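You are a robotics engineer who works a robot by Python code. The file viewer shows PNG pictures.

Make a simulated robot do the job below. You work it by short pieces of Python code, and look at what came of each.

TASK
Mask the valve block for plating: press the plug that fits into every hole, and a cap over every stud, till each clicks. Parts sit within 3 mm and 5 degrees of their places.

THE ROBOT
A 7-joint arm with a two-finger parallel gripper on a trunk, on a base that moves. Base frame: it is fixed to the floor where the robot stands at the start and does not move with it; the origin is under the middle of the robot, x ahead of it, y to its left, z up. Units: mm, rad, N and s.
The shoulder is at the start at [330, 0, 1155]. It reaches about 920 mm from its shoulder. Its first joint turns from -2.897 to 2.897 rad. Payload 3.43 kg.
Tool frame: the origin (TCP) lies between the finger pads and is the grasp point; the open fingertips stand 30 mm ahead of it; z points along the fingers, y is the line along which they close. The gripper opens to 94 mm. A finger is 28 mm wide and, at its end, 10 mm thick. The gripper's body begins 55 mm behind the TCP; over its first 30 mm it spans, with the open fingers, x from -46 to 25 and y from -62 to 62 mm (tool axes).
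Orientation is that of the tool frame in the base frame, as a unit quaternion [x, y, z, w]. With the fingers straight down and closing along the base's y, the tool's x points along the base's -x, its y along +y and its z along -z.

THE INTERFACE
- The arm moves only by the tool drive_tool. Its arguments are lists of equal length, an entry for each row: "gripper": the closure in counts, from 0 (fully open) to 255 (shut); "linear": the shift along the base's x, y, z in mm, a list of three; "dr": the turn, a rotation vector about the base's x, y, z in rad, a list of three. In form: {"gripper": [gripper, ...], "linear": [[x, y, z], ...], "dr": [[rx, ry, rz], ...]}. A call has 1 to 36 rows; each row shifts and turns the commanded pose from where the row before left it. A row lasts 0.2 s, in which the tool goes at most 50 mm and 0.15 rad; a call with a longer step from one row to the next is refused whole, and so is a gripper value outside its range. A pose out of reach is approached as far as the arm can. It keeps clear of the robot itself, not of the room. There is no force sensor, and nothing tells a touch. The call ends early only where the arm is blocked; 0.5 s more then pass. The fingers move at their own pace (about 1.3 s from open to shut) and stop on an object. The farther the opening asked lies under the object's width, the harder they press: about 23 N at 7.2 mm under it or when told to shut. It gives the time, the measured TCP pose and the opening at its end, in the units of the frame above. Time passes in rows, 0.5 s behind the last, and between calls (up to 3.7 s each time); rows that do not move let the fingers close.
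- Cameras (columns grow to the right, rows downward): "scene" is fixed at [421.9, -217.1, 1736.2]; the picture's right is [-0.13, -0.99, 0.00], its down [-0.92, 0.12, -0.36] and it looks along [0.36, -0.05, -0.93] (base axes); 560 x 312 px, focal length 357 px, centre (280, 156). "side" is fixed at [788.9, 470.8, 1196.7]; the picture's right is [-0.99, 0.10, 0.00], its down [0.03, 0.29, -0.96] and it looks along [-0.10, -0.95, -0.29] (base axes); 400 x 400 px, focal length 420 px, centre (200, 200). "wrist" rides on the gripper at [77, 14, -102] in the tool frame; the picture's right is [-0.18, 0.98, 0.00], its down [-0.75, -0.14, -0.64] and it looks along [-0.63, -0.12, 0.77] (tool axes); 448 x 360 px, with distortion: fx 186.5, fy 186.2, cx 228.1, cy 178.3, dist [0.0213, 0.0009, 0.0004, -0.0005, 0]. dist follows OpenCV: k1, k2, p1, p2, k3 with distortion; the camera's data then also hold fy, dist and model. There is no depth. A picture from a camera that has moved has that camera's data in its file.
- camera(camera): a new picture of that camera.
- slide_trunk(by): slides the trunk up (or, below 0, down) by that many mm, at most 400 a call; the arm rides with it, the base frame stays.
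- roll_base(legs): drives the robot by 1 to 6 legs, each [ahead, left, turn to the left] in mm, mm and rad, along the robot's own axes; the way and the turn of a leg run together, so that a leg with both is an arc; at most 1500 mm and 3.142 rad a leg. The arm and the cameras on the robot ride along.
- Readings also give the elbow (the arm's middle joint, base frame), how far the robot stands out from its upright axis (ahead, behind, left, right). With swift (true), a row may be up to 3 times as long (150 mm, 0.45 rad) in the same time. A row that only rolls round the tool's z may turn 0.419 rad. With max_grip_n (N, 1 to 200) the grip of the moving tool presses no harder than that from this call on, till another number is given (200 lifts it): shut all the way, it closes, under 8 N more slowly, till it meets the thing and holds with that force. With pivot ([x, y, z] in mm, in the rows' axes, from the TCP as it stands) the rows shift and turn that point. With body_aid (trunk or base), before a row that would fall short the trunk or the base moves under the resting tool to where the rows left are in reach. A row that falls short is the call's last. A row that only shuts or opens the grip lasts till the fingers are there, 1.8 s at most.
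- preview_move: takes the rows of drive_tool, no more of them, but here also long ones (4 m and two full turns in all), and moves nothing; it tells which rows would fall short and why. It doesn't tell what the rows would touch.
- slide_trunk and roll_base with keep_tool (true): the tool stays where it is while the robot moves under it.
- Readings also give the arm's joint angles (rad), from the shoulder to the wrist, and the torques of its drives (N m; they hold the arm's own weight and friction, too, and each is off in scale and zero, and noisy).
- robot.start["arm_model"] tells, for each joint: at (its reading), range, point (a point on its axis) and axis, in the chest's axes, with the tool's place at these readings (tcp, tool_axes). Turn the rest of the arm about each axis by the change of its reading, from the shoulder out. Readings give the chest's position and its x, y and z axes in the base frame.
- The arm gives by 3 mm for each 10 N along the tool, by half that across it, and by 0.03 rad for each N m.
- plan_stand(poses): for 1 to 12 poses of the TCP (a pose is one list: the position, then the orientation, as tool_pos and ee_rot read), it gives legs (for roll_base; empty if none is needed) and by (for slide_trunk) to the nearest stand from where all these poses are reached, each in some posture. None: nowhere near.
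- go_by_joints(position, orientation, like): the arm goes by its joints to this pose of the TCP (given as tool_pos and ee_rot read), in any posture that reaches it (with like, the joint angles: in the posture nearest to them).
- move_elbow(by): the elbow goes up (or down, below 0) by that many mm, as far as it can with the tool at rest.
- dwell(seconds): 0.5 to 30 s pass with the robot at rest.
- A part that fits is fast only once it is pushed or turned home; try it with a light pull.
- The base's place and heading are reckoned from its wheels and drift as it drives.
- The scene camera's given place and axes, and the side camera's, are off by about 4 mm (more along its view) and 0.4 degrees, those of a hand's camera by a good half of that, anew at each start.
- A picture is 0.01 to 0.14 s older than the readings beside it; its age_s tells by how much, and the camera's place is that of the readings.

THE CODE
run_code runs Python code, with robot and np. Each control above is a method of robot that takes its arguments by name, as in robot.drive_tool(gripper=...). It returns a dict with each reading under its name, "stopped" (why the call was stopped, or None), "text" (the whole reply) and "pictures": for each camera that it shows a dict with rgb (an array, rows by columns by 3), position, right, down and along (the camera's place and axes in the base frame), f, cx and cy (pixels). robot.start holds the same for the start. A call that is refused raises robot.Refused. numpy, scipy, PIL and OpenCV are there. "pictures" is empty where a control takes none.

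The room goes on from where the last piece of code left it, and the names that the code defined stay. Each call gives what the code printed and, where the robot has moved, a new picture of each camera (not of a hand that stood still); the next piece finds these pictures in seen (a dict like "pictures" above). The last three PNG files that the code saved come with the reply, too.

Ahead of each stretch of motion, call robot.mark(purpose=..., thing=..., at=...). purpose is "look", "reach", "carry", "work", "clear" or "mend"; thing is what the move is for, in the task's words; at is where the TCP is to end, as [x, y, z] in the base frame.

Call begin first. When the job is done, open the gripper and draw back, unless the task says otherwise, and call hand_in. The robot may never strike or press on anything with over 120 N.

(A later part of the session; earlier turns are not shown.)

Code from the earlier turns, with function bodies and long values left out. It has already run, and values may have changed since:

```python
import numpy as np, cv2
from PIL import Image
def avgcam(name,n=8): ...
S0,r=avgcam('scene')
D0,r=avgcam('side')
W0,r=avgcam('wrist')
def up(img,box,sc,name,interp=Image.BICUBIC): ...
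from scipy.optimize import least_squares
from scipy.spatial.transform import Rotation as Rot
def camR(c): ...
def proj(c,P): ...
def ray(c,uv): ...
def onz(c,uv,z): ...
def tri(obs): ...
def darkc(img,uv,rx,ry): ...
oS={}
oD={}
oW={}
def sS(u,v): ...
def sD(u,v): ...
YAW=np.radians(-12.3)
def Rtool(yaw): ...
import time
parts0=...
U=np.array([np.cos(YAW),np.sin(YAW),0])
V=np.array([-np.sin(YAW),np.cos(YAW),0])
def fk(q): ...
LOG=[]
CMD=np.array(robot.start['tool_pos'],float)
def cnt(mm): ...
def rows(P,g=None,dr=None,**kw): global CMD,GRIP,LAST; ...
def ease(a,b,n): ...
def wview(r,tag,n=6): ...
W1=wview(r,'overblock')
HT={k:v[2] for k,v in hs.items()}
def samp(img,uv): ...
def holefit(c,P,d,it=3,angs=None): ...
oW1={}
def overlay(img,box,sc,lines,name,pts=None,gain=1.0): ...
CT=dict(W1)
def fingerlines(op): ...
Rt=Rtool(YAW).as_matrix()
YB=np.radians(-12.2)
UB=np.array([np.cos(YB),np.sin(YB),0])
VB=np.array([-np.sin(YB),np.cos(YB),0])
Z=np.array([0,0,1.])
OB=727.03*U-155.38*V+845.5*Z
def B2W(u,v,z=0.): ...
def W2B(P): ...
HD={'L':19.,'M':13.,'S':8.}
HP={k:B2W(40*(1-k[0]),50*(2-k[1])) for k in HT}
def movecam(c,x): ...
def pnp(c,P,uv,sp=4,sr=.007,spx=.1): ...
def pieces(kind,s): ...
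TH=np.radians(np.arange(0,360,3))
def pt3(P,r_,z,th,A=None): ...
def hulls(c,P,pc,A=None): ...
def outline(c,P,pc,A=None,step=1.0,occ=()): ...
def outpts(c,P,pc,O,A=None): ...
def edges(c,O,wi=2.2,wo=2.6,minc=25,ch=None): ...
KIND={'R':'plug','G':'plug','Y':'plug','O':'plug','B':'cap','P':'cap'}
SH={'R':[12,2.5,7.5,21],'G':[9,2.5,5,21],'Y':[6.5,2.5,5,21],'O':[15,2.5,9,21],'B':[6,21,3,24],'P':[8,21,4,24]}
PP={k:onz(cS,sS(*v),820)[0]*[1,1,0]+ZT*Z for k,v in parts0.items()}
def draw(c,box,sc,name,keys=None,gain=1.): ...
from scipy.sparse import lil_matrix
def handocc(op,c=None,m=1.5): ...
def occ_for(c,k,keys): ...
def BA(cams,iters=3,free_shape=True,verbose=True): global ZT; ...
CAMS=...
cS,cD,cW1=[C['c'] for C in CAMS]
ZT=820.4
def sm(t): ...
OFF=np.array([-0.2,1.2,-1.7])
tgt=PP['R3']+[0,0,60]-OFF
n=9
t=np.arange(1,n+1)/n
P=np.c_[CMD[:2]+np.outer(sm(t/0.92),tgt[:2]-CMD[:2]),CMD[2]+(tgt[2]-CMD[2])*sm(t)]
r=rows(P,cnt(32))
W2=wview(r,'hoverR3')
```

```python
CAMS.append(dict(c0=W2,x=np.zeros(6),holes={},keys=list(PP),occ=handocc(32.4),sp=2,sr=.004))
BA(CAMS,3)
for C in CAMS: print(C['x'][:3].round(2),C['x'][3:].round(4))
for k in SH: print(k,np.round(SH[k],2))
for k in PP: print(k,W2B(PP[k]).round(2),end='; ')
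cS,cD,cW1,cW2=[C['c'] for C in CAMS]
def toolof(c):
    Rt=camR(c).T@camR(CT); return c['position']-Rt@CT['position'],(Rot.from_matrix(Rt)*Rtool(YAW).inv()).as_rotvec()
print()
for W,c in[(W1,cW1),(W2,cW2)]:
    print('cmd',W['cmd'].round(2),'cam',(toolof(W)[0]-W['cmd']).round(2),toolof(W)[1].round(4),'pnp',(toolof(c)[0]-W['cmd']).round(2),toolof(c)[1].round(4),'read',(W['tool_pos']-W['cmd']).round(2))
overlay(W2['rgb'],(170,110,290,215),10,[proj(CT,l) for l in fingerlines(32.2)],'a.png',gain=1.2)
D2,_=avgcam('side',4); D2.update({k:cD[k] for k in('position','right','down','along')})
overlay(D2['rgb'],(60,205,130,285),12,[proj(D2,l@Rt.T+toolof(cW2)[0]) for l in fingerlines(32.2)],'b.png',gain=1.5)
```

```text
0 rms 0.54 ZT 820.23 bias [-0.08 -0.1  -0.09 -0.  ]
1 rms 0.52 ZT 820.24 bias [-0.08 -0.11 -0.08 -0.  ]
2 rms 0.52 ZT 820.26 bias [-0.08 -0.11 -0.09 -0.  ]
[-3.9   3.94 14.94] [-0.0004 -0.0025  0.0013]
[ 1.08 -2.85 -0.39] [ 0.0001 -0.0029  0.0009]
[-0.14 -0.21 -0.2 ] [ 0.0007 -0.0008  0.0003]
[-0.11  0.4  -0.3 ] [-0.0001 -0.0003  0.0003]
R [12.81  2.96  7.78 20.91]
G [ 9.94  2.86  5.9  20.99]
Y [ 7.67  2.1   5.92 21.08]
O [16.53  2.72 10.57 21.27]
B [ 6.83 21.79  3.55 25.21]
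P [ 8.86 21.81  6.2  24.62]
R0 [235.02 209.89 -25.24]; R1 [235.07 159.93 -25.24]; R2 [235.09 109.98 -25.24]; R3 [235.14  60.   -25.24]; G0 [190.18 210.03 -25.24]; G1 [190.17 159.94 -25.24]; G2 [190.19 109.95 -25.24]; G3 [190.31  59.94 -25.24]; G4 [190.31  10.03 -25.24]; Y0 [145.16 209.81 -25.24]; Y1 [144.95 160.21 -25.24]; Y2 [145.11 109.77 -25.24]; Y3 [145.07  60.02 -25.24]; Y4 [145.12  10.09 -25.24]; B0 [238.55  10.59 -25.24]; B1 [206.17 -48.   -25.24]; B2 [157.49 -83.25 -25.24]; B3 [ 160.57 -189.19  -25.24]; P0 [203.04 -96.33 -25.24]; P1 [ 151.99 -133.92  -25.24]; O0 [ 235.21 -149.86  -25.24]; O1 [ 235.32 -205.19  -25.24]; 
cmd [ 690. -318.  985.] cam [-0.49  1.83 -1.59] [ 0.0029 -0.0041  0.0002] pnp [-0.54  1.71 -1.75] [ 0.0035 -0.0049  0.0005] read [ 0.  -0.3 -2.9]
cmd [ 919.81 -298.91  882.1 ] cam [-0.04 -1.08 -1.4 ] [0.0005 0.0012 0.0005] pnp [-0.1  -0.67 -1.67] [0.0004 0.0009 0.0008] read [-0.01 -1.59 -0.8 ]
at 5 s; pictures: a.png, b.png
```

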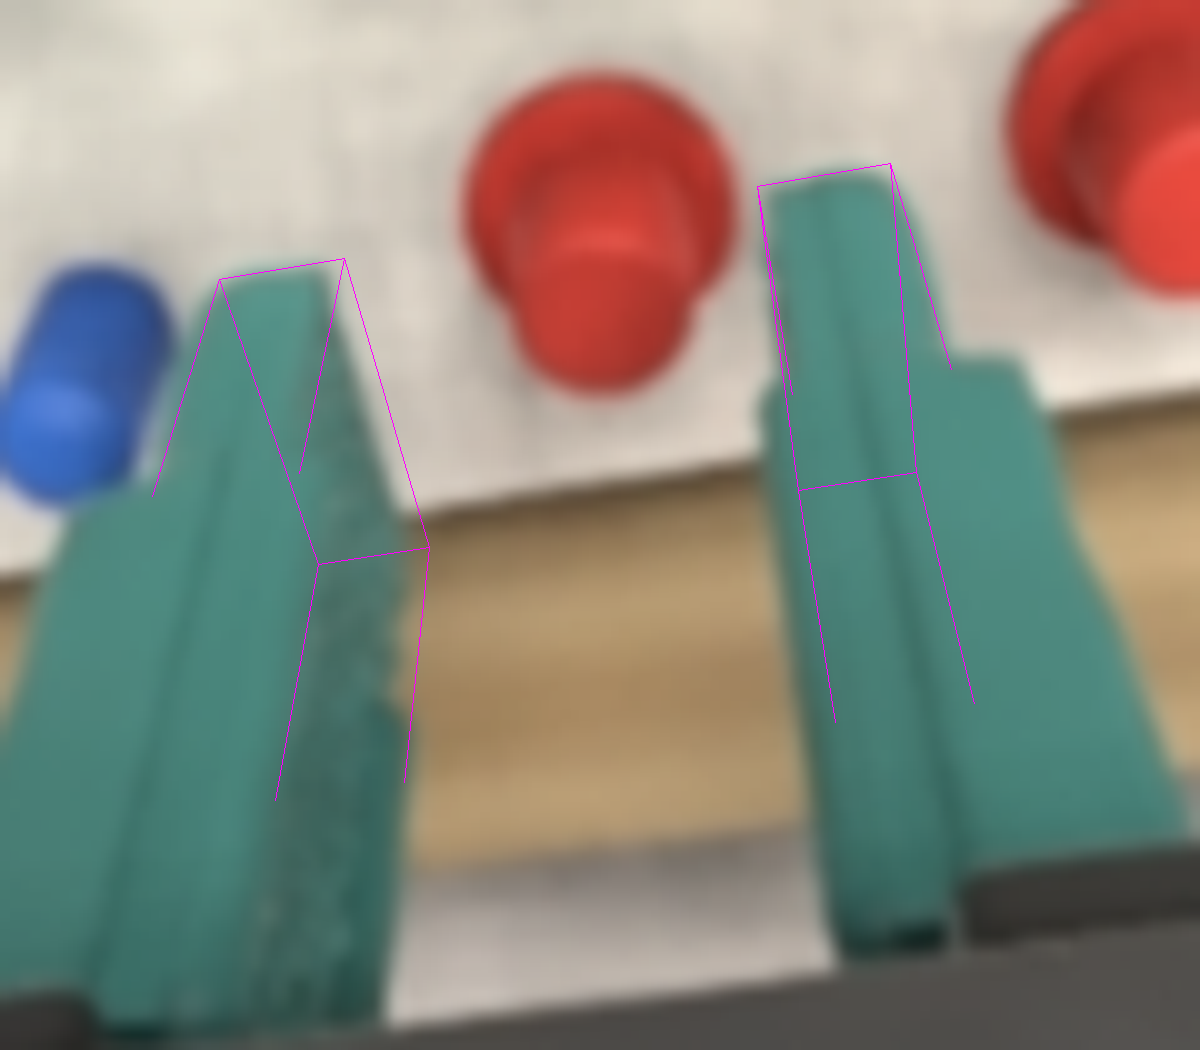

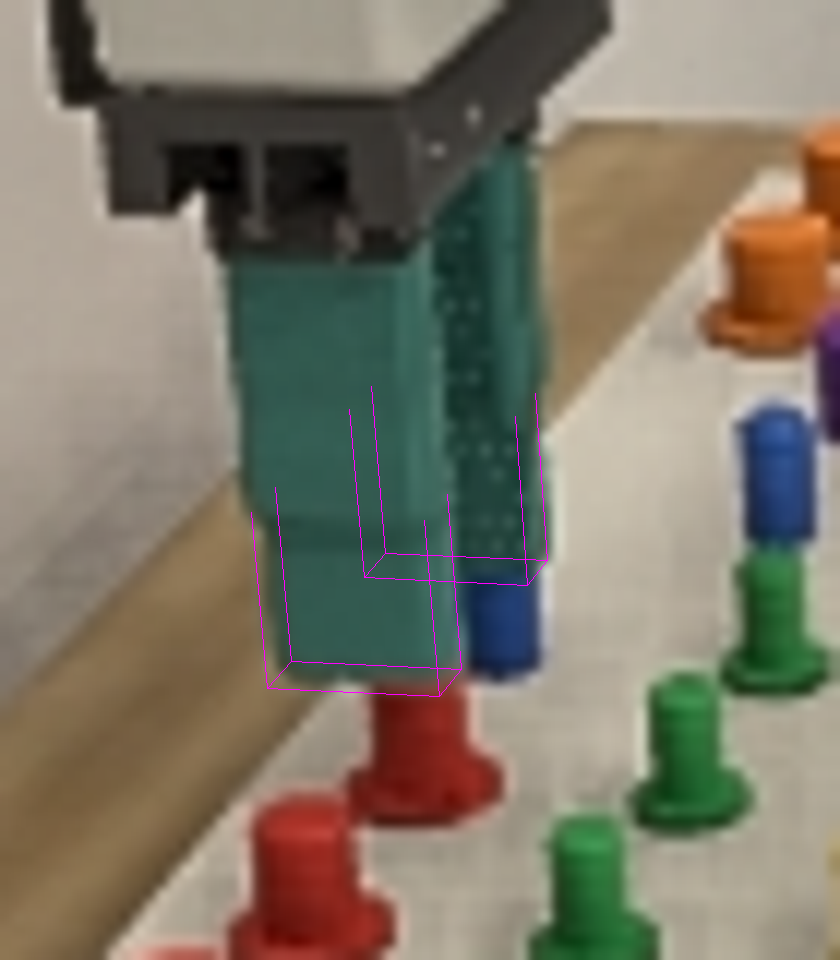

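```python
CT['position']=np.array([76.4,14.8,-102.])
ZT=820.3
for k in PP:
    if k[0] in 'RGY': PP[k]=B2W({'R':235.1,'G':190.1,'Y':145.1}[k[0]],210-50*int(k[1]),ZT-845.5)
    else: PP[k][2]=ZT
INTRAY=list(PP); OPENH=list(HP); PLACED={}
def marks():
    M=[(k,PP[k]) for k in INTRAY]+[(k,P) for k,P in PLACED.items()]
    return [(k,P,pieces(KIND[k[0]],SH[k[0]])) for k,P in M]
STUDS={}
def locate(W,extra_occ=(),skip=(),it=2):
    """camera pose from the outlines of standing parts and the rims of open holes"""
    x=np.zeros(6); occ0=handocc(W['opening'])+list(extra_occ)
    for i in range(it):
        c=movecam(W,x); obs=[]
        def vis(P):
            q=(P-c['position'])@camR(c).T; return q[2]>30 and abs(q[0]/q[2])<1.25 and abs(q[1]/q[2])<1
        M=[m for m in marks() if vis(m[1])]; HU={k:[h for h,_ in hulls(c,P,pc)] for k,P,pc in M}
        for k,(P,s) in STUDS.items():
            if vis(P): HU[k]=[h for h,_ in hulls(c,P,pieces('stud',s))]
        def near(k,P):
            u=proj(c,P)[0]; return [h for j in HU if j!=k for h in HU[j] if np.linalg.norm(h.mean(0)-u)<45]
        for k,P,pc in M:
            if k in skip: continue
            O=outline(c,P,pc,occ=occ0+near(k,P),step=2.5)
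            if len(O)<4: continue
            m,ok=edges(c,O)
            if ok.sum()>3: obs.append((P,pc,O[ok],m[ok],.3))
        for k in OPENH:
            if not vis(HP[k]) or k in skip: continue
            pc=[[(HD[HT[k]]/2,0)]]; O=outline(c,HP[k],pc,occ=occ0+near(k,HP[k]),step=2.)
            if len(O)<4: continue
            m,ok=edges(c,O,minc=20)
            if ok.sum()>3: obs.append((HP[k],pc,O[ok],m[ok],.15))
        def res(x):
            c=movecam(W,x[:6])
            return np.concatenate([(((outpts(c,P,pc,O)-m)*O[:,8:10]).sum(1)+(x[6] if sg>.2 else x[7]))/sg for P,pc,O,m,sg in obs]+[x[:3]/1.,x[3:6]/.002,x[6:]/.2])
        f=least_squares(res,np.r_[x,0,0],x_scale=[1,1,1,.002,.002,.002,.1,.1],loss='soft_l1',f_scale=1.5); x=f.x[:6]
    c=movecam(W,x); c['x']=x; c['rms']=np.sqrt(np.mean(f.fun**2)); c['n']=len(obs)
    c['tcp'],c['tilt']=toolof(c)
    print(f"  {W['tag']}: tcp(B){W2B(c['tcp']).round(2)} -cmd{(c['tcp']-W['cmd']).round(2)} tilt{c['tilt'].round(4)} corr{x[:3].round(2)}{x[3:].round(4)} n{c['n']} rms{c['rms']:.2f}")
    return c
def RT(c): return camR(c).T@camR(CT)
def tip(c,z=30): return c['tcp']+RT(c)@np.array([0,0,z])
c=locate(W2)
want=PP['R3']+[0,0,4.0]
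d=want-tip(c); print(d)
n=4;t=np.arange(1,n+1)/n
P=CMD+np.c_[np.outer(sm(t/.6),d[:2]),d[2]*sm(t)]
r=rows(P); W3=wview(r,'atR3',4); c3=locate(W3,skip=['R3']); print('tip err',(tip(c3)-want).round(2))
```

```text
hoverR3: tcp(B)[234.84  57.63  35.04] -cmd[-0.85 -1.08 -1.56] tilt[0.0008 0.0007 0.0009] corr[-0.19  0.3  -0.18][ 0.0003 -0.0005  0.0004] n16 rms0.38
[  0.77332846   2.23523243 -26.23872365]
t6.0 n4 cmd[ 920.59 -296.67  855.86] meas-cmd[-0.79 -0.43  0.44] rot[ 0.      0.     -0.0018] open 32.4 stop None
  atR3: tcp(B)[235.22  60.46   9.68] -cmd[-0.66 -0.63 -0.69] tilt[-0.0009 -0.0022  0.0008] corr[-0.72 -0.44 -0.51][ 0.0017 -0.0016  0.0012] n13 rms0.40
tip err [0.28 0.4  0.88]
at 6 s; pictures: scene, wrist, side
```

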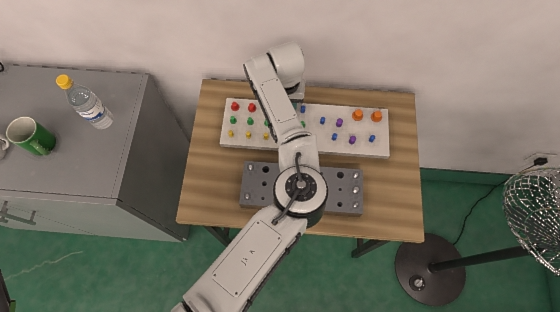

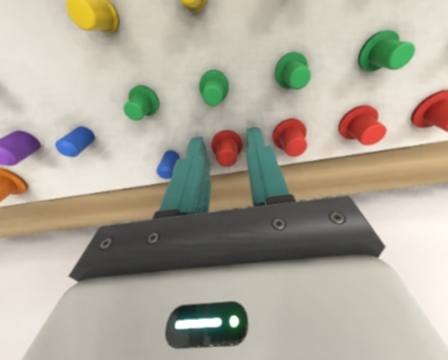

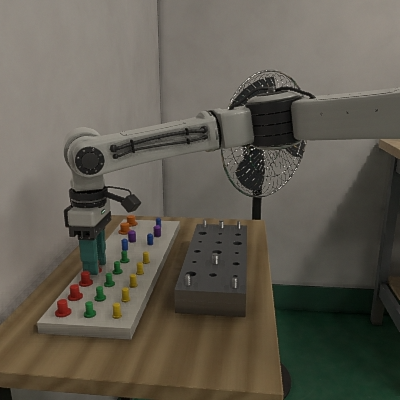

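```python
r=rows([CMD],255); print(r['joint torques'],LOG[-2]['joint torques'])
W4=wview(r,'gripR3',4); c4=locate(W4,skip=['R3'])
print('plug in tool',(RT(c4).T@(PP['R3']-c4['tcp'])).round(2))
a=draw(c4,(195,110,260,185),10,None,keys=['R3'],gain=1.2)
D,_=avgcam('side',4); D.update({k:cD[k] for k in('position','right','down','along')})
b=draw(D,(70,225,125,285),12,None,keys=['R3'],gain=1.5)
I=Image.new('RGB',(1310,750));I.paste(a,(0,0));I.paste(b,(650,0));I.save('a.png')
```

```text
t7.0 n1 cmd[ 920.59 -296.67  855.86] meas-cmd[ 0.61 -0.63  0.34] rot[ 0.      0.     -0.0018] open 14.7 stop None
[-0.4, 23.29, 7.92, 1.11, -1.1, 0.04, 0.05] [-0.29, 23.91, 8.05, 1.05, -1.09, 0.04, 0.1]
  gripR3: tcp(B)[235.25  60.34  10.43] -cmd[-0.66 -0.75  0.07] tilt[-0.0003  0.0003  0.    ] corr[ 0.96 -0.46  0.25][0.0024 0.0005 0.0014] n13 rms0.76
plug in tool [ 0.14 -0.33 35.63]
at 7 s; pictures: scene, wrist, side, a.png
```

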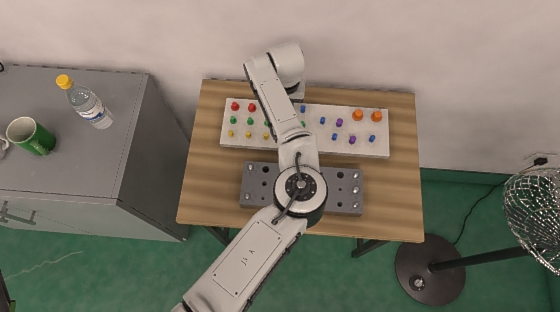

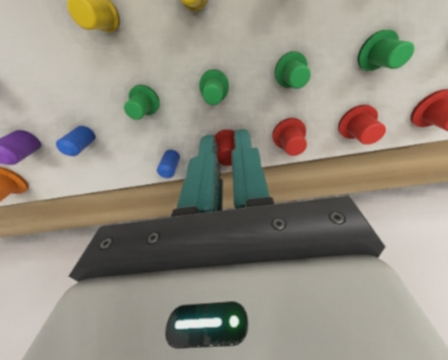

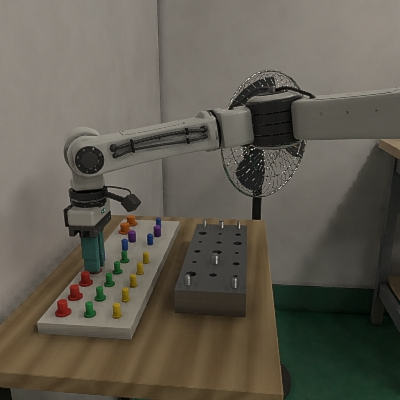

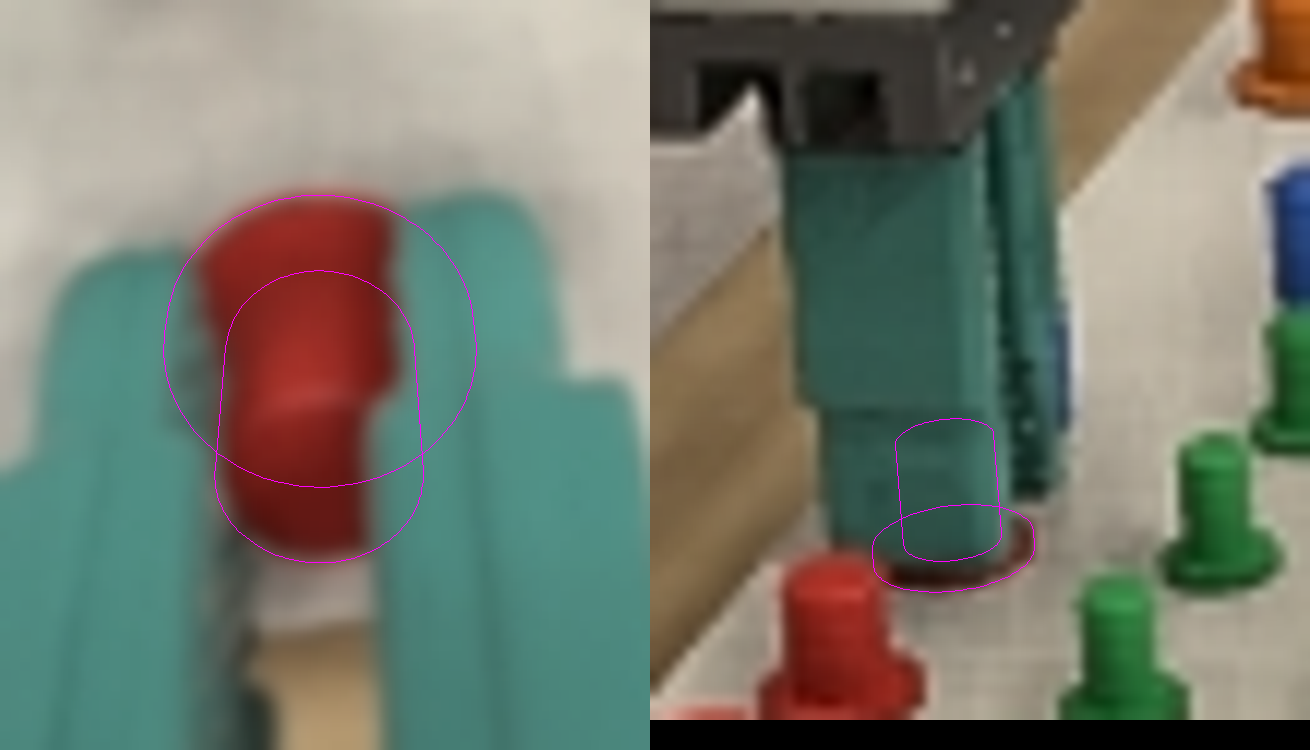

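```python
def locate(W,extra_occ=(),skip=(),it=5,quiet=False):
    x=np.zeros(6); occ0=handocc(W['opening'])+list(extra_occ)
    for i in range(it):
        c=movecam(W,x); obs=[]; wi=(3.,4.5) if i==0 else (2.2,2.6)
        def vis(P):
            q=(P-c['position'])@camR(c).T; return q[2]>30 and abs(q[0]/q[2])<1.25 and abs(q[1]/q[2])<1
        M=[m for m in marks() if vis(m[1])]; HU={k:[h for h,_ in hulls(c,P,pc)] for k,P,pc in M}
        for k,(P,s) in STUDS.items():
            if vis(P): HU[k]=[h for h,_ in hulls(c,P,pieces('stud',s))]
        def near(k,P):
            u=proj(c,P)[0]; return [h for j in HU if j!=k for h in HU[j] if np.linalg.norm(h.mean(0)-u)<45]
        for k,P,pc in M:
            if k in skip: continue
            O=outline(c,P,pc,occ=occ0+near(k,P),step=2.5)
            if len(O)<4: continue
            m,ok=edges(c,O,*wi)
            if ok.sum()>3: obs.append((P,pc,O[ok],m[ok],.3))
        for k in OPENH:
            if not vis(HP[k]) or k in skip: continue
            pc=[[(HD[HT[k]]/2,0)]]; O=outline(c,HP[k],pc,occ=occ0+near(k,HP[k]),step=2.)
            if len(O)<4: continue
            m,ok=edges(c,O,*wi,minc=20)
            if ok.sum()>3: obs.append((HP[k],pc,O[ok],m[ok],.15))
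        # linear in the 3D outline points
        X=[];Mm=[];N=[];SG=[]
        for P,pc,O,m,sg in obs:
            ra=np.array([pc[int(a)][int(k)] for a,k in O[:,[0,1]]]); rb=np.array([pc[int(a)][int(k)] for a,k in O[:,[0,3]]])
            X.append(pt3(P,ra[:,0],ra[:,1],O[:,2])*(1-O[:,5:6])+pt3(P,rb[:,0],rb[:,1],O[:,4])*O[:,5:6]);Mm.append(m);N.append(O[:,8:10]);SG.append(np.full(len(O),sg))
        X,Mm,N,SG=np.vstack(X),np.vstack(Mm),np.vstack(N),np.concatenate(SG)
        def res(x): return np.r_[(((proj(movecam(W,x[:6]),X)-Mm)*N).sum(1)+np.where(SG>.2,x[6],x[7]))/SG,x[:3]/1.2,x[3:6]/.003,x[6:]/.2]
        f=least_squares(res,np.r_[x,0,0],x_scale=[1,1,1,.002,.002,.002,.1,.1],loss='soft_l1',f_scale=1.5); x=f.x[:6]
    c=movecam(W,x); c['x']=x; c['rms']=np.sqrt(np.mean(f.fun**2)); c['n']=len(obs)
    c['tcp'],c['tilt']=toolof(c)
    if not quiet: print(f"  {W['tag']}: tcp(B){W2B(c['tcp']).round(2)} -cmd{(c['tcp']-W['cmd']).round(2)} tilt{c['tilt'].round(4)} corr{x[:3].round(1)}{x[3:].round(4)} n{c['n']} rms{c['rms']:.2f}")
    return c
c2=locate(W2);c3=locate(W3,skip=['R3']);c4=locate(W4,skip=['R3'])
FL=np.diag([-1.,1,-1])  # upright part in tool axes
def inhand(W,k,p0,free_tilt=False,it=4,quiet=False):
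    """place of the held part's foot in tool axes, from its visible outline"""
    c=dict(CT); c['rgb']=W['rgb']; pc=pieces(KIND[k[0]],SH[k[0]]); x=np.r_[p0,0.]
    occ=[]
    op=W['opening']
    for s in(1,-1):
        a=s*(op/2+.3)
        for (y0,y1,z0,z1) in[(0,11,29.5,0),(-1.2 if s>0 else 0,21,3,-45)]:
            pts=np.array([[xx,y,z] for xx in(-14,14) for y in(a+s*y0,a+s*y1) for z in(z0,z1)])
            occ.append(cv2.convexHull(proj(CT,pts).astype(np.float32))[:,0])
    A=lambda x:Rot.from_rotvec([0,x[3],0]).as_matrix()@FL
    for i in range(it):
        O=outline(c,x[:3],pc,A(x),step=.5,occ=occ); m,ok=edges(c,O); O,m=O[ok],m[ok]
        f=least_squares(lambda x:np.r_[((outpts(c,x[:3],pc,O,A(x))-m)*O[:,8:10]).sum(1)/.3,(x[:3]-p0)/[2,1.,.02],x[3]/(.05 if free_tilt else 1e-4)],x,x_scale=[1,1,1,.01],loss='soft_l1'); x=f.x
    if not quiet: print('  in hand',x[:3].round(2),'tilt',x[3].round(3),'n',len(O),'rms',np.sqrt(np.mean(f.fun**2)).round(2))
    return x,m
p0=RT(c4).T@(PP['R3']-c4['tcp']);print(p0.round(2), (RT(c3).T@(PP['R3']-c3['tcp'])).round(2))
x,m=inhand(W4,'R3',p0); x,m=inhand(W4,'R3',p0,True)
overlay(W4['rgb'],(195,110,260,185),12,[np.vstack([h,h[:1]]) for h,_ in hulls(CT,x[:3],pieces('plug',SH['R']),Rot.from_rotvec([0,x[3],0]).as_matrix()@FL)],'a.png',pts=m[::3])
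# studs, first estimate
for nm,(u,v) in dict(s00=(40,140),s20=(-40,140),s11=(0,50),s05=(40,-140),s15=(0,-140),s25=(-40,-140)).items():
    STUDS[nm]=(B2W(u,v),[6 if nm[1]=='1' else 4,18])
overlay(W1['rgb'],(70,0,400,160),4,[np.vstack([h,h[:1]]) for P,s in STUDS.values() for h,_ in hulls(cW1,P,pieces('stud',s))],'b.png')
overlay(D0['rgb'],(170,210,255,300),11,[np.vstack([h,h[:1]]) for P,s in STUDS.values() for h,_ in hulls(cD,P,pieces('stud',s))],'c.png',gain=1.7)
```

```text
hoverR3: tcp(B)[234.81  57.68  35.03] -cmd[-0.88 -1.03 -1.57] tilt[0.0007 0.0004 0.0009] corr[-0.2  0.4 -0.2][ 0.0002 -0.0008  0.0004] n16 rms0.39
  atR3: tcp(B)[235.17  60.43   9.65] -cmd[-0.72 -0.65 -0.71] tilt[-0.0005 -0.0019  0.001 ] corr[-0.8 -0.5 -0.5][ 0.0021 -0.0013  0.0014] n13 rms0.40
  gripR3: tcp(B)[235.4   60.36  10.4 ] -cmd[-0.51 -0.77  0.04] tilt[-0.0005 -0.002   0.0009] corr[ 0.9 -0.5  0. ][ 0.0022 -0.0018  0.0022] n13 rms0.43
[ 0.37 -0.36 35.6 ] [ 0.14 -0.43 34.85]
  in hand [ 0.28 -0.1  35.6 ] tilt -0.0 n 54 rms 0.3
  in hand [ 0.18 -0.15 35.6 ] tilt -0.013 n 54 rms 0.26
at 7 s; pictures: a.png, b.png, c.png
```

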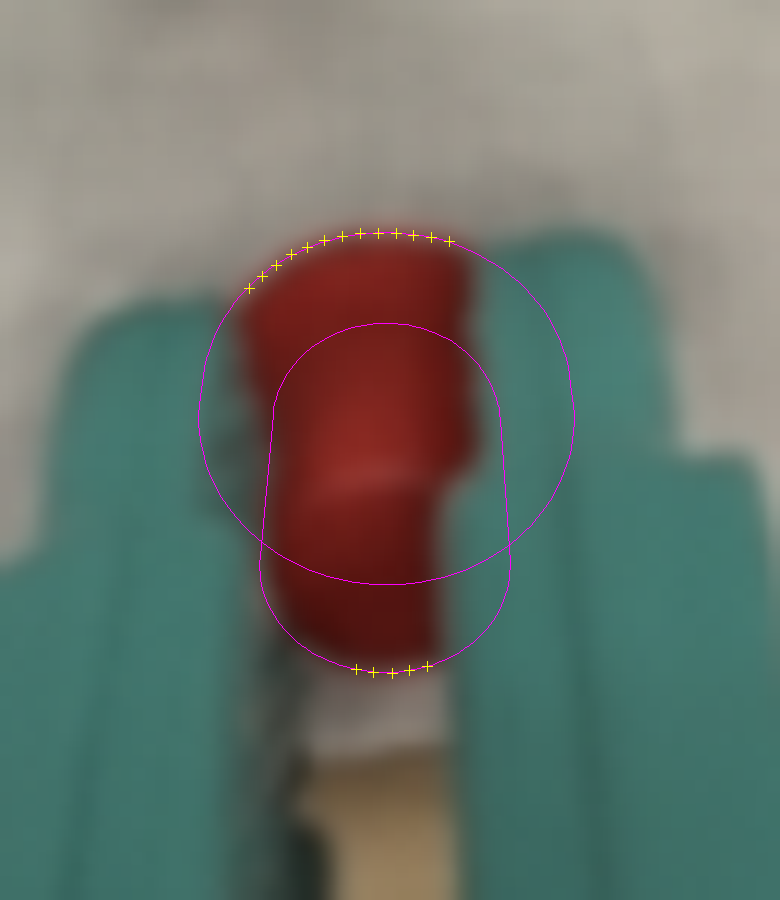

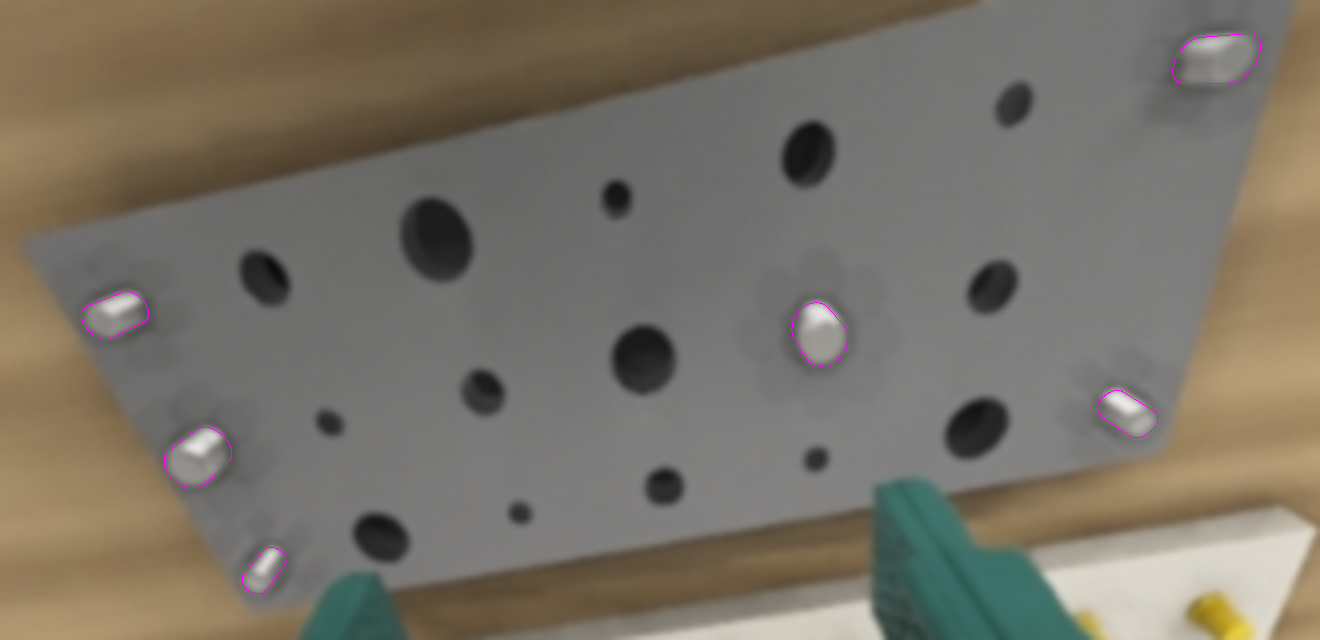

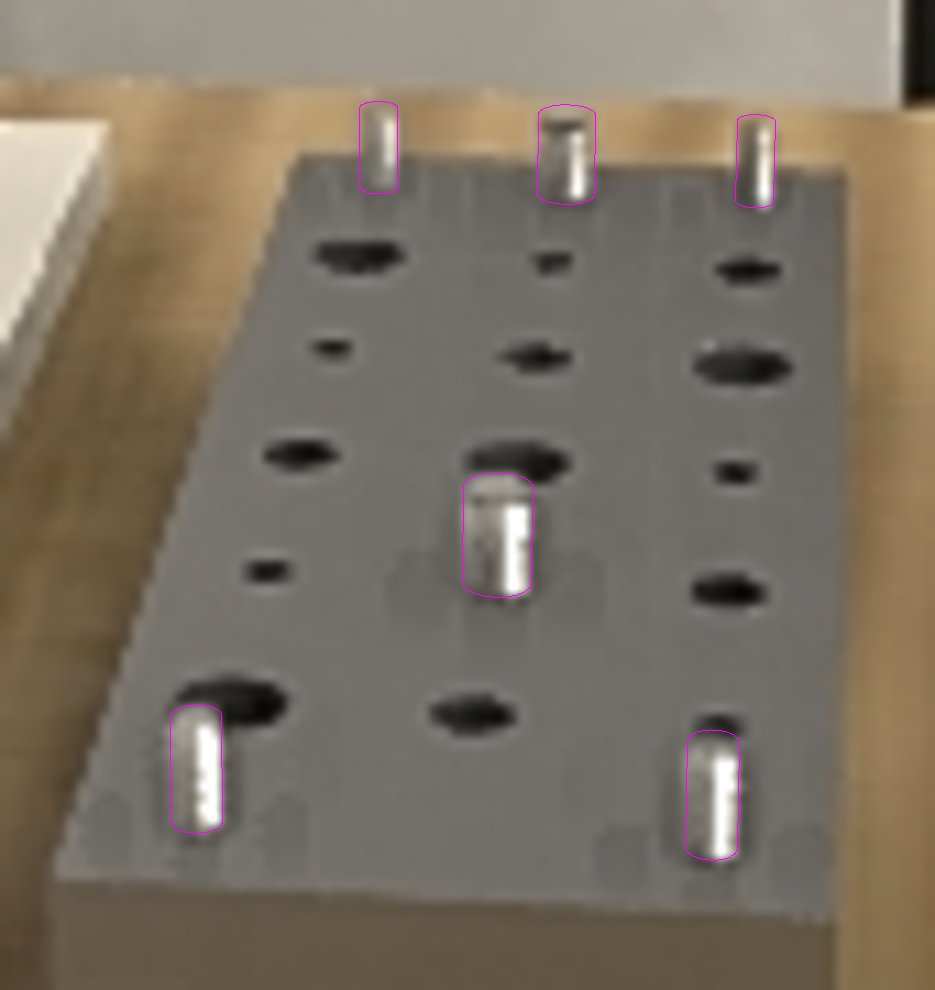

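```python
def arc(A,B,apex,up=4,t0=2.,down=3,t1=1.,v=44.):
    """rows from A to B over z=apex; sideways travel starts t0 rows in and ends t1 rows before the end"""
    A=np.array(A,float);B=np.array(B,float);d=np.linalg.norm(B[:2]-A[:2])
    nx=max(3.,d*np.pi/2/v); n=int(np.ceil(t0+nx+t1)); n=max(n,up+down); t=np.arange(1,n+1.)
    xy=A[:2]+np.outer(sm((t-t0)/(n-t1-t0)),B[:2]-A[:2])
    z=A[2]+(apex-A[2])*sm(t/up)+(B[2]-apex)*sm((t-(n-down))/down)
    P=np.c_[xy,z]; st=np.linalg.norm(np.diff(np.vstack([A,P]),axis=0),axis=1)
    if st.max()>49.5: return arc(A,B,apex,up,t0,down,t1,v-2)
    return P
HELD='R3'; PH=np.array([0.28,-0.1,35.6]); INTRAY.remove('R3')
OFF=np.array([-0.6,-0.3,-0.8])
tgt=HP[(0,4)]+[0,0,26]-Rt@PH-OFF
robot.mark(purpose='carry',thing='red plug',at=(HP[(0,4)]+[0,0,35.6]).round(1).tolist())
P=arc(CMD,tgt,918,up=5,t0=2.5,down=4,t1=.5); print(P.round(0).tolist())
r=rows(P); W5=wview(r,'hover04'); c5=locate(W5,skip=[(0,4)])
x,m=inhand(W5,'R3',PH,True); x,m=inhand(W5,'R3',PH)
foot=c5['tcp']+RT(c5)@x[:3]; print('foot-hole',(foot-HP[(0,4)]).round(2))
def side(n=4):
    D,_=avgcam('side',n); D.update({k:cD[k] for k in('position','right','down','along')}); return D
def circ(c,P,r_): return proj(c,pt3(P,r_,0,np.radians(np.arange(0,361,10))))
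def look(c,k,foot,tg,name='a.png',rad=None):
    pc=pieces(KIND[k[0]],SH[k[0]]); D=side(); ims=[]
    for cam,w,h,sc,g in[(c,35,40,10,1.3),(D,25,28,14,1.8)]:
        u,v=proj(cam,(foot+tg)/2+[0,0,4])[0].astype(int)
        L=[np.vstack([a,a[:1]]) for a,_ in hulls(cam,foot,pc)]+[circ(cam,tg,rad or 1)]
        ims.append(overlay(cam['rgb'],(u-w,v-h,u+w,v+h),sc,L,None,gain=g))
    I=Image.new('RGB',(1400,800));I.paste(ims[0],(0,0));I.paste(ims[1],(700,0));I.save(name); return D
D5=look(c5,'R3',foot,HP[(0,4)],rad=9.5)
```

```text
[[921.0, -297.0, 862.0], [921.0, -297.0, 877.0], [919.0, -297.0, 897.0], [908.0, -303.0, 912.0], [888.0, -314.0, 918.0], [859.0, -328.0, 918.0], [826.0, -346.0, 918.0], [791.0, -364.0, 918.0], [757.0, -381.0, 918.0], [729.0, -396.0, 917.0], [708.0, -406.0, 913.0], [697.0, -412.0, 909.0], [696.0, -413.0, 908.0]]
t9.9 n13 cmd[ 696.1  -412.55  907.9 ] meas-cmd[-2.4  -0.55 -0.6 ] rot[ 0.      0.     -0.0018] open 14.7 stop None
  hover04: tcp(B)[  38.34 -100.28   62.02] -cmd[-2.58 -0.26 -0.38] tilt[ 0.     -0.0025  0.0006] corr[ 0.2  0.5 -0.7][ 0.0013 -0.0035  0.0006] n16 rms0.75
  in hand [ 3.24  1.57 35.59] tilt 0.227 n 57 rms 1.98
  in hand [ 1.7   1.32 35.59] tilt 0.0 n 57 rms 2.55
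foot-hole [-2.98  1.73 26.43]
at 10 s; pictures: scene, wrist, side, a.png
```

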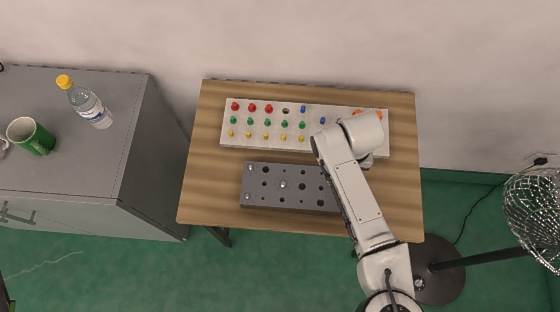

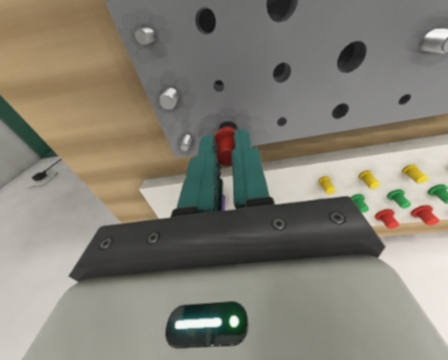

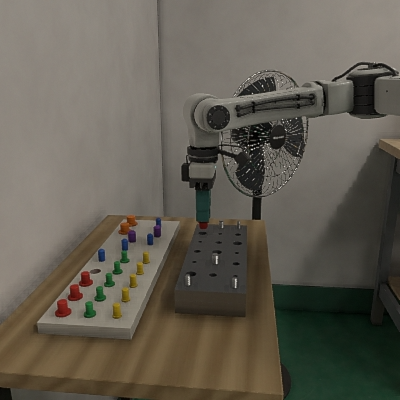

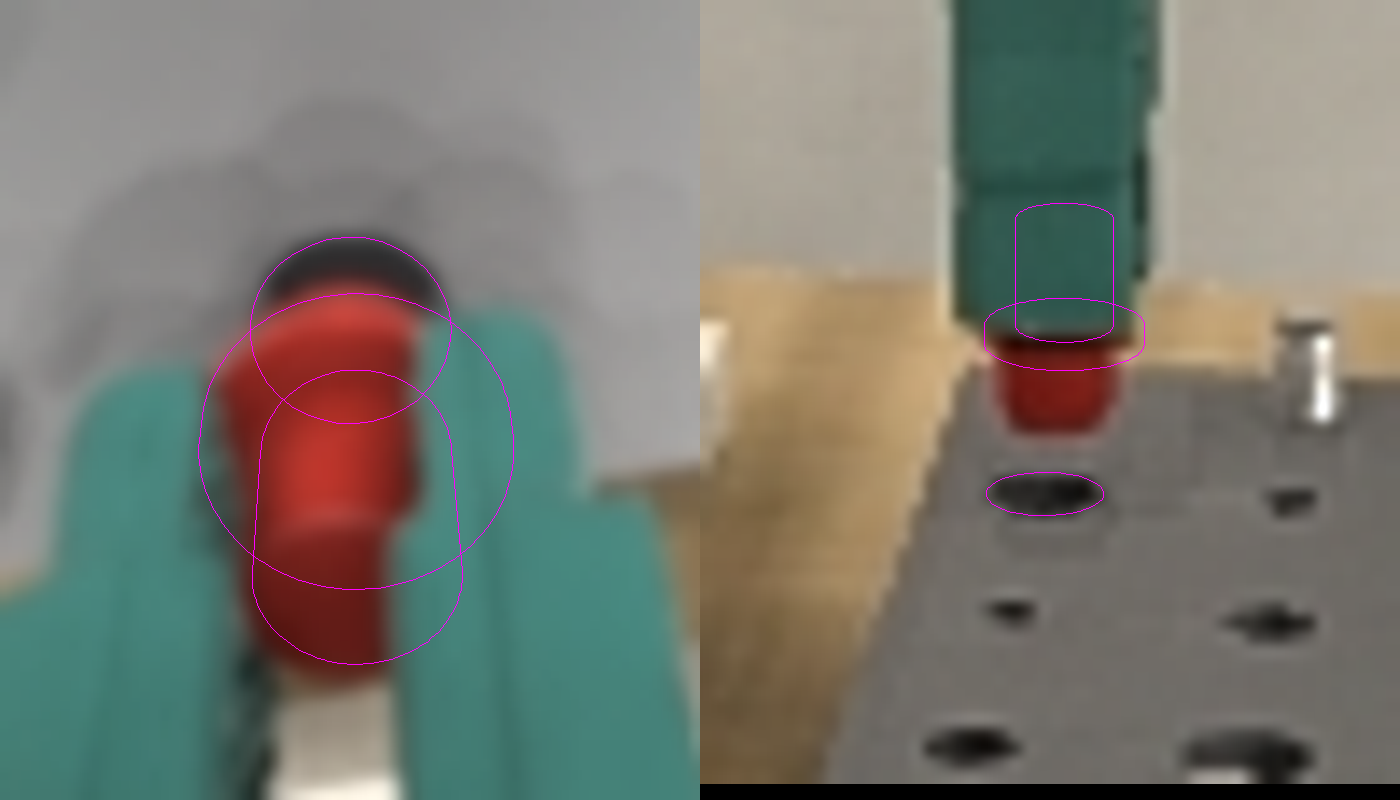

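```python
SK={'R':[9.5,7.5,13.],'G':[6.5,4.5,13.],'Y':[4.,2.5,13.]}
def heldpieces(k):
    pc=pieces(KIND[k[0]],SH[k[0]])
    if k[0] in SK: a,b,l=SK[k[0]]; pc=pc+[[(a,0),(b,-l)]]
    return pc
foot=c5['tcp']+RT(c5)@PH; print('foot-hole',(foot-HP[(0,4)]).round(2))
def look(c,k,foot,tg,name='a.png',rad=None,D=None):
    pc=heldpieces(k); D=D or side(); ims=[]
    for cam,w,h,sc,g in[(c,35,40,10,1.3),(D,17,20,20,1.8)]:
        u,v=proj(cam,(foot+tg)/2+[0,0,4])[0].astype(int)
        L=[np.vstack([a,a[:1]]) for a,_ in hulls(cam,foot,pc)]+[circ(cam,tg,rad or 1)]
        ims.append(overlay(cam['rgb'],(u-w,v-h,u+w,v+h),sc,L,None,gain=g))
    I=Image.new('RGB',(1400,800));I.paste(ims[0],(0,0));I.paste(ims[1],(700,0));I.save(name); return D
look(c5,'R3',foot,HP[(0,4)],rad=9.5,D=D5)
def full(c,name,sc=3):
    L=[np.vstack([h,h[:1]]) for k,P,pc in marks() if ((P-c['position'])@c['along'])>30 for h,_ in hulls(c,P,pc)]+[circ(c,HP[k],HD[HT[k]]/2) for k in OPENH if ((HP[k]-c['position'])@c['along'])>30]
    L+=[np.vstack([h,h[:1]]) for P,s in STUDS.values() if ((P-c['position'])@c['along'])>30 for h,_ in hulls(c,P,pieces('stud',s))]
    overlay(c['rgb'],(0,0,448,240),sc,L,name)
full(c5,'b.png')
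a=overlay(W4['rgb'],(195,110,260,185),10,[],None,gain=1.3);b=overlay(W5['rgb'],(195,110,260,185),10,[],None,gain=1.3)
I=Image.new('RGB',(1300,750));I.paste(a,(0,0));I.paste(b,(650,0));I.save('c.png')
```

```text
foot-hole [-1.89  0.04 26.42]
at 10 s; pictures: a.png, b.png, c.png
```

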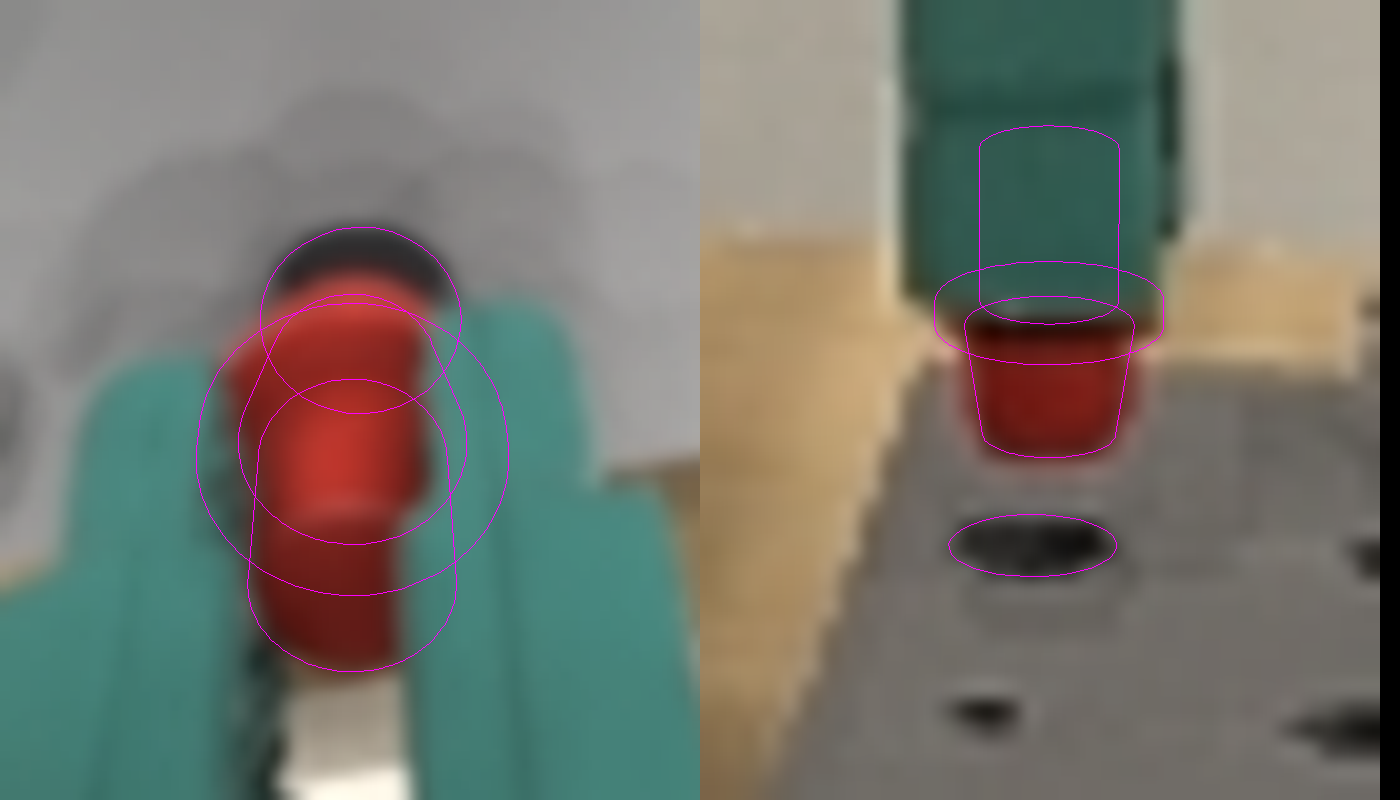

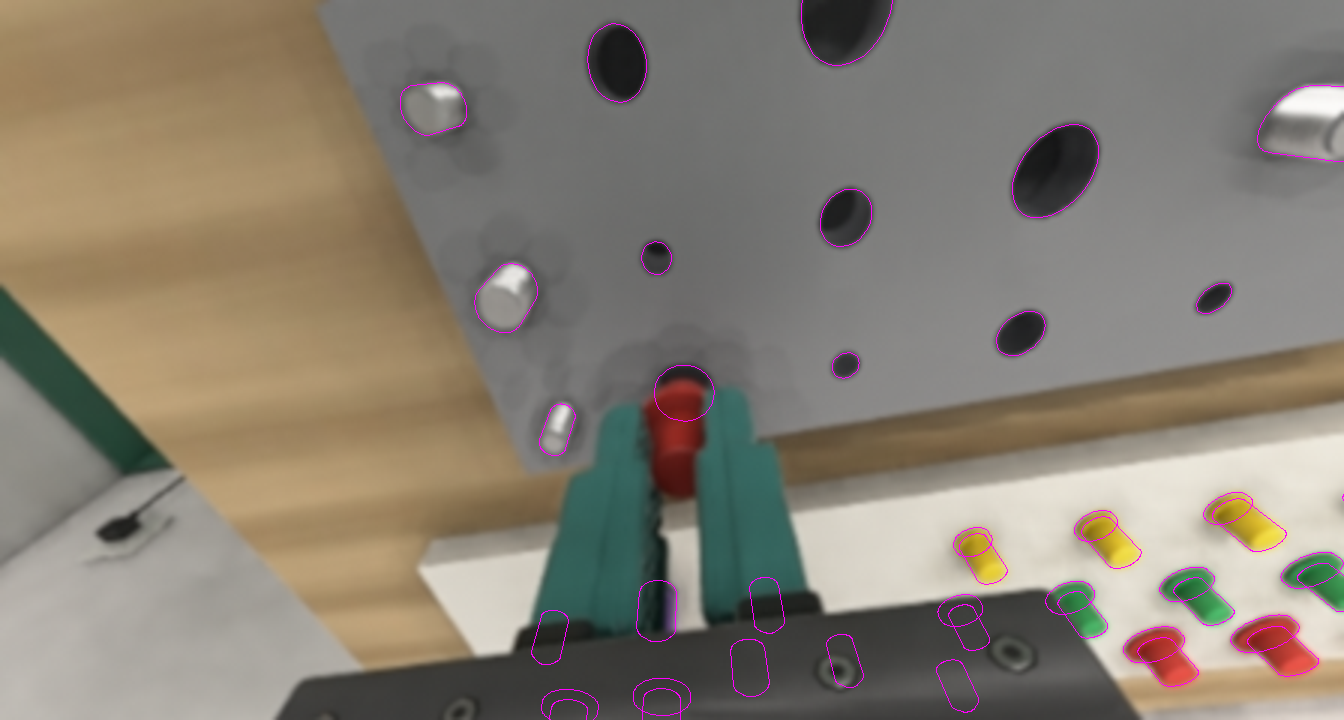

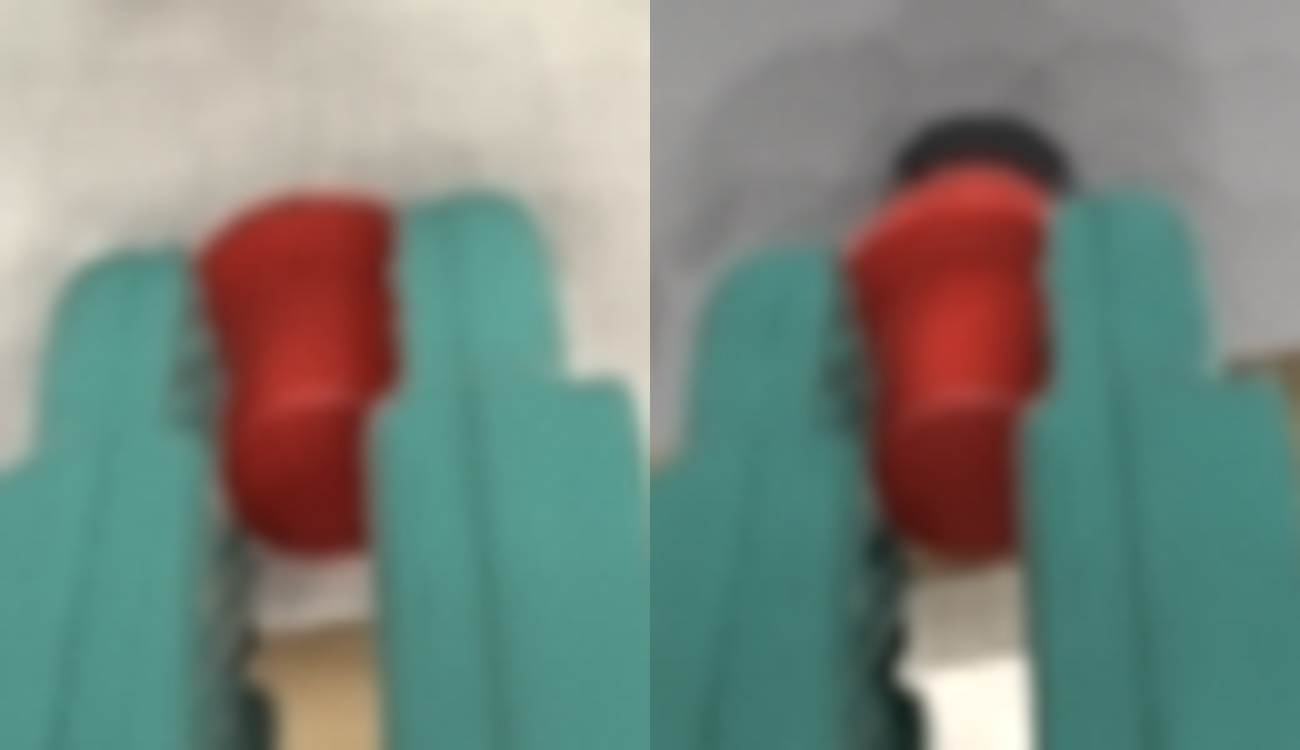

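```python
SK={'R':[9.3,10.,7.5,14.],'G':[6.3,10.,4.5,14.],'Y':[3.8,10.,2.2,14.]}
def heldpieces(k):
    pc=pieces(KIND[k[0]],SH[k[0]])
    if k[0] in SK: a,l1,b,l=SK[k[0]]; pc=pc+[[(a,0),(a,-l1),(b,-l)]]
    return pc
d=HP[(0,4)]+[0,0,15]-foot
n=3;t=np.arange(1,n+1)/n
r=rows(CMD+np.c_[np.outer(sm(t/.67),d[:2]),d[2]*sm(t)]); print(r['joint torques'])
W6=wview(r,'mouth04',4); c6=locate(W6,skip=[(0,4)]); foot=c6['tcp']+RT(c6)@PH; print('foot-hole',(foot-HP[(0,4)]).round(2))
D6=look(c6,'R3',foot,HP[(0,4)],rad=9.5)
```

```text
t11.0 n3 cmd[ 697.99 -412.59  896.48] meas-cmd[-1.19  0.39 -0.18] rot[ 0.      0.     -0.0018] open 14.7 stop None
[-0.29, 19.81, 10.06, 0.37, -1.07, -0.09, 0.02]
  mouth04: tcp(B)[ 40.86 -98.14  50.42] -cmd[-1.55  1.34 -0.56] tilt[ 0.0013 -0.0022  0.0004] corr[-0.5  0.   0.7][ 0.0023 -0.0034 -0.0004] n15 rms0.74
foot-hole [ 1.01  1.65 14.82]
at 11 s; pictures: scene, wrist, side, a.png
```

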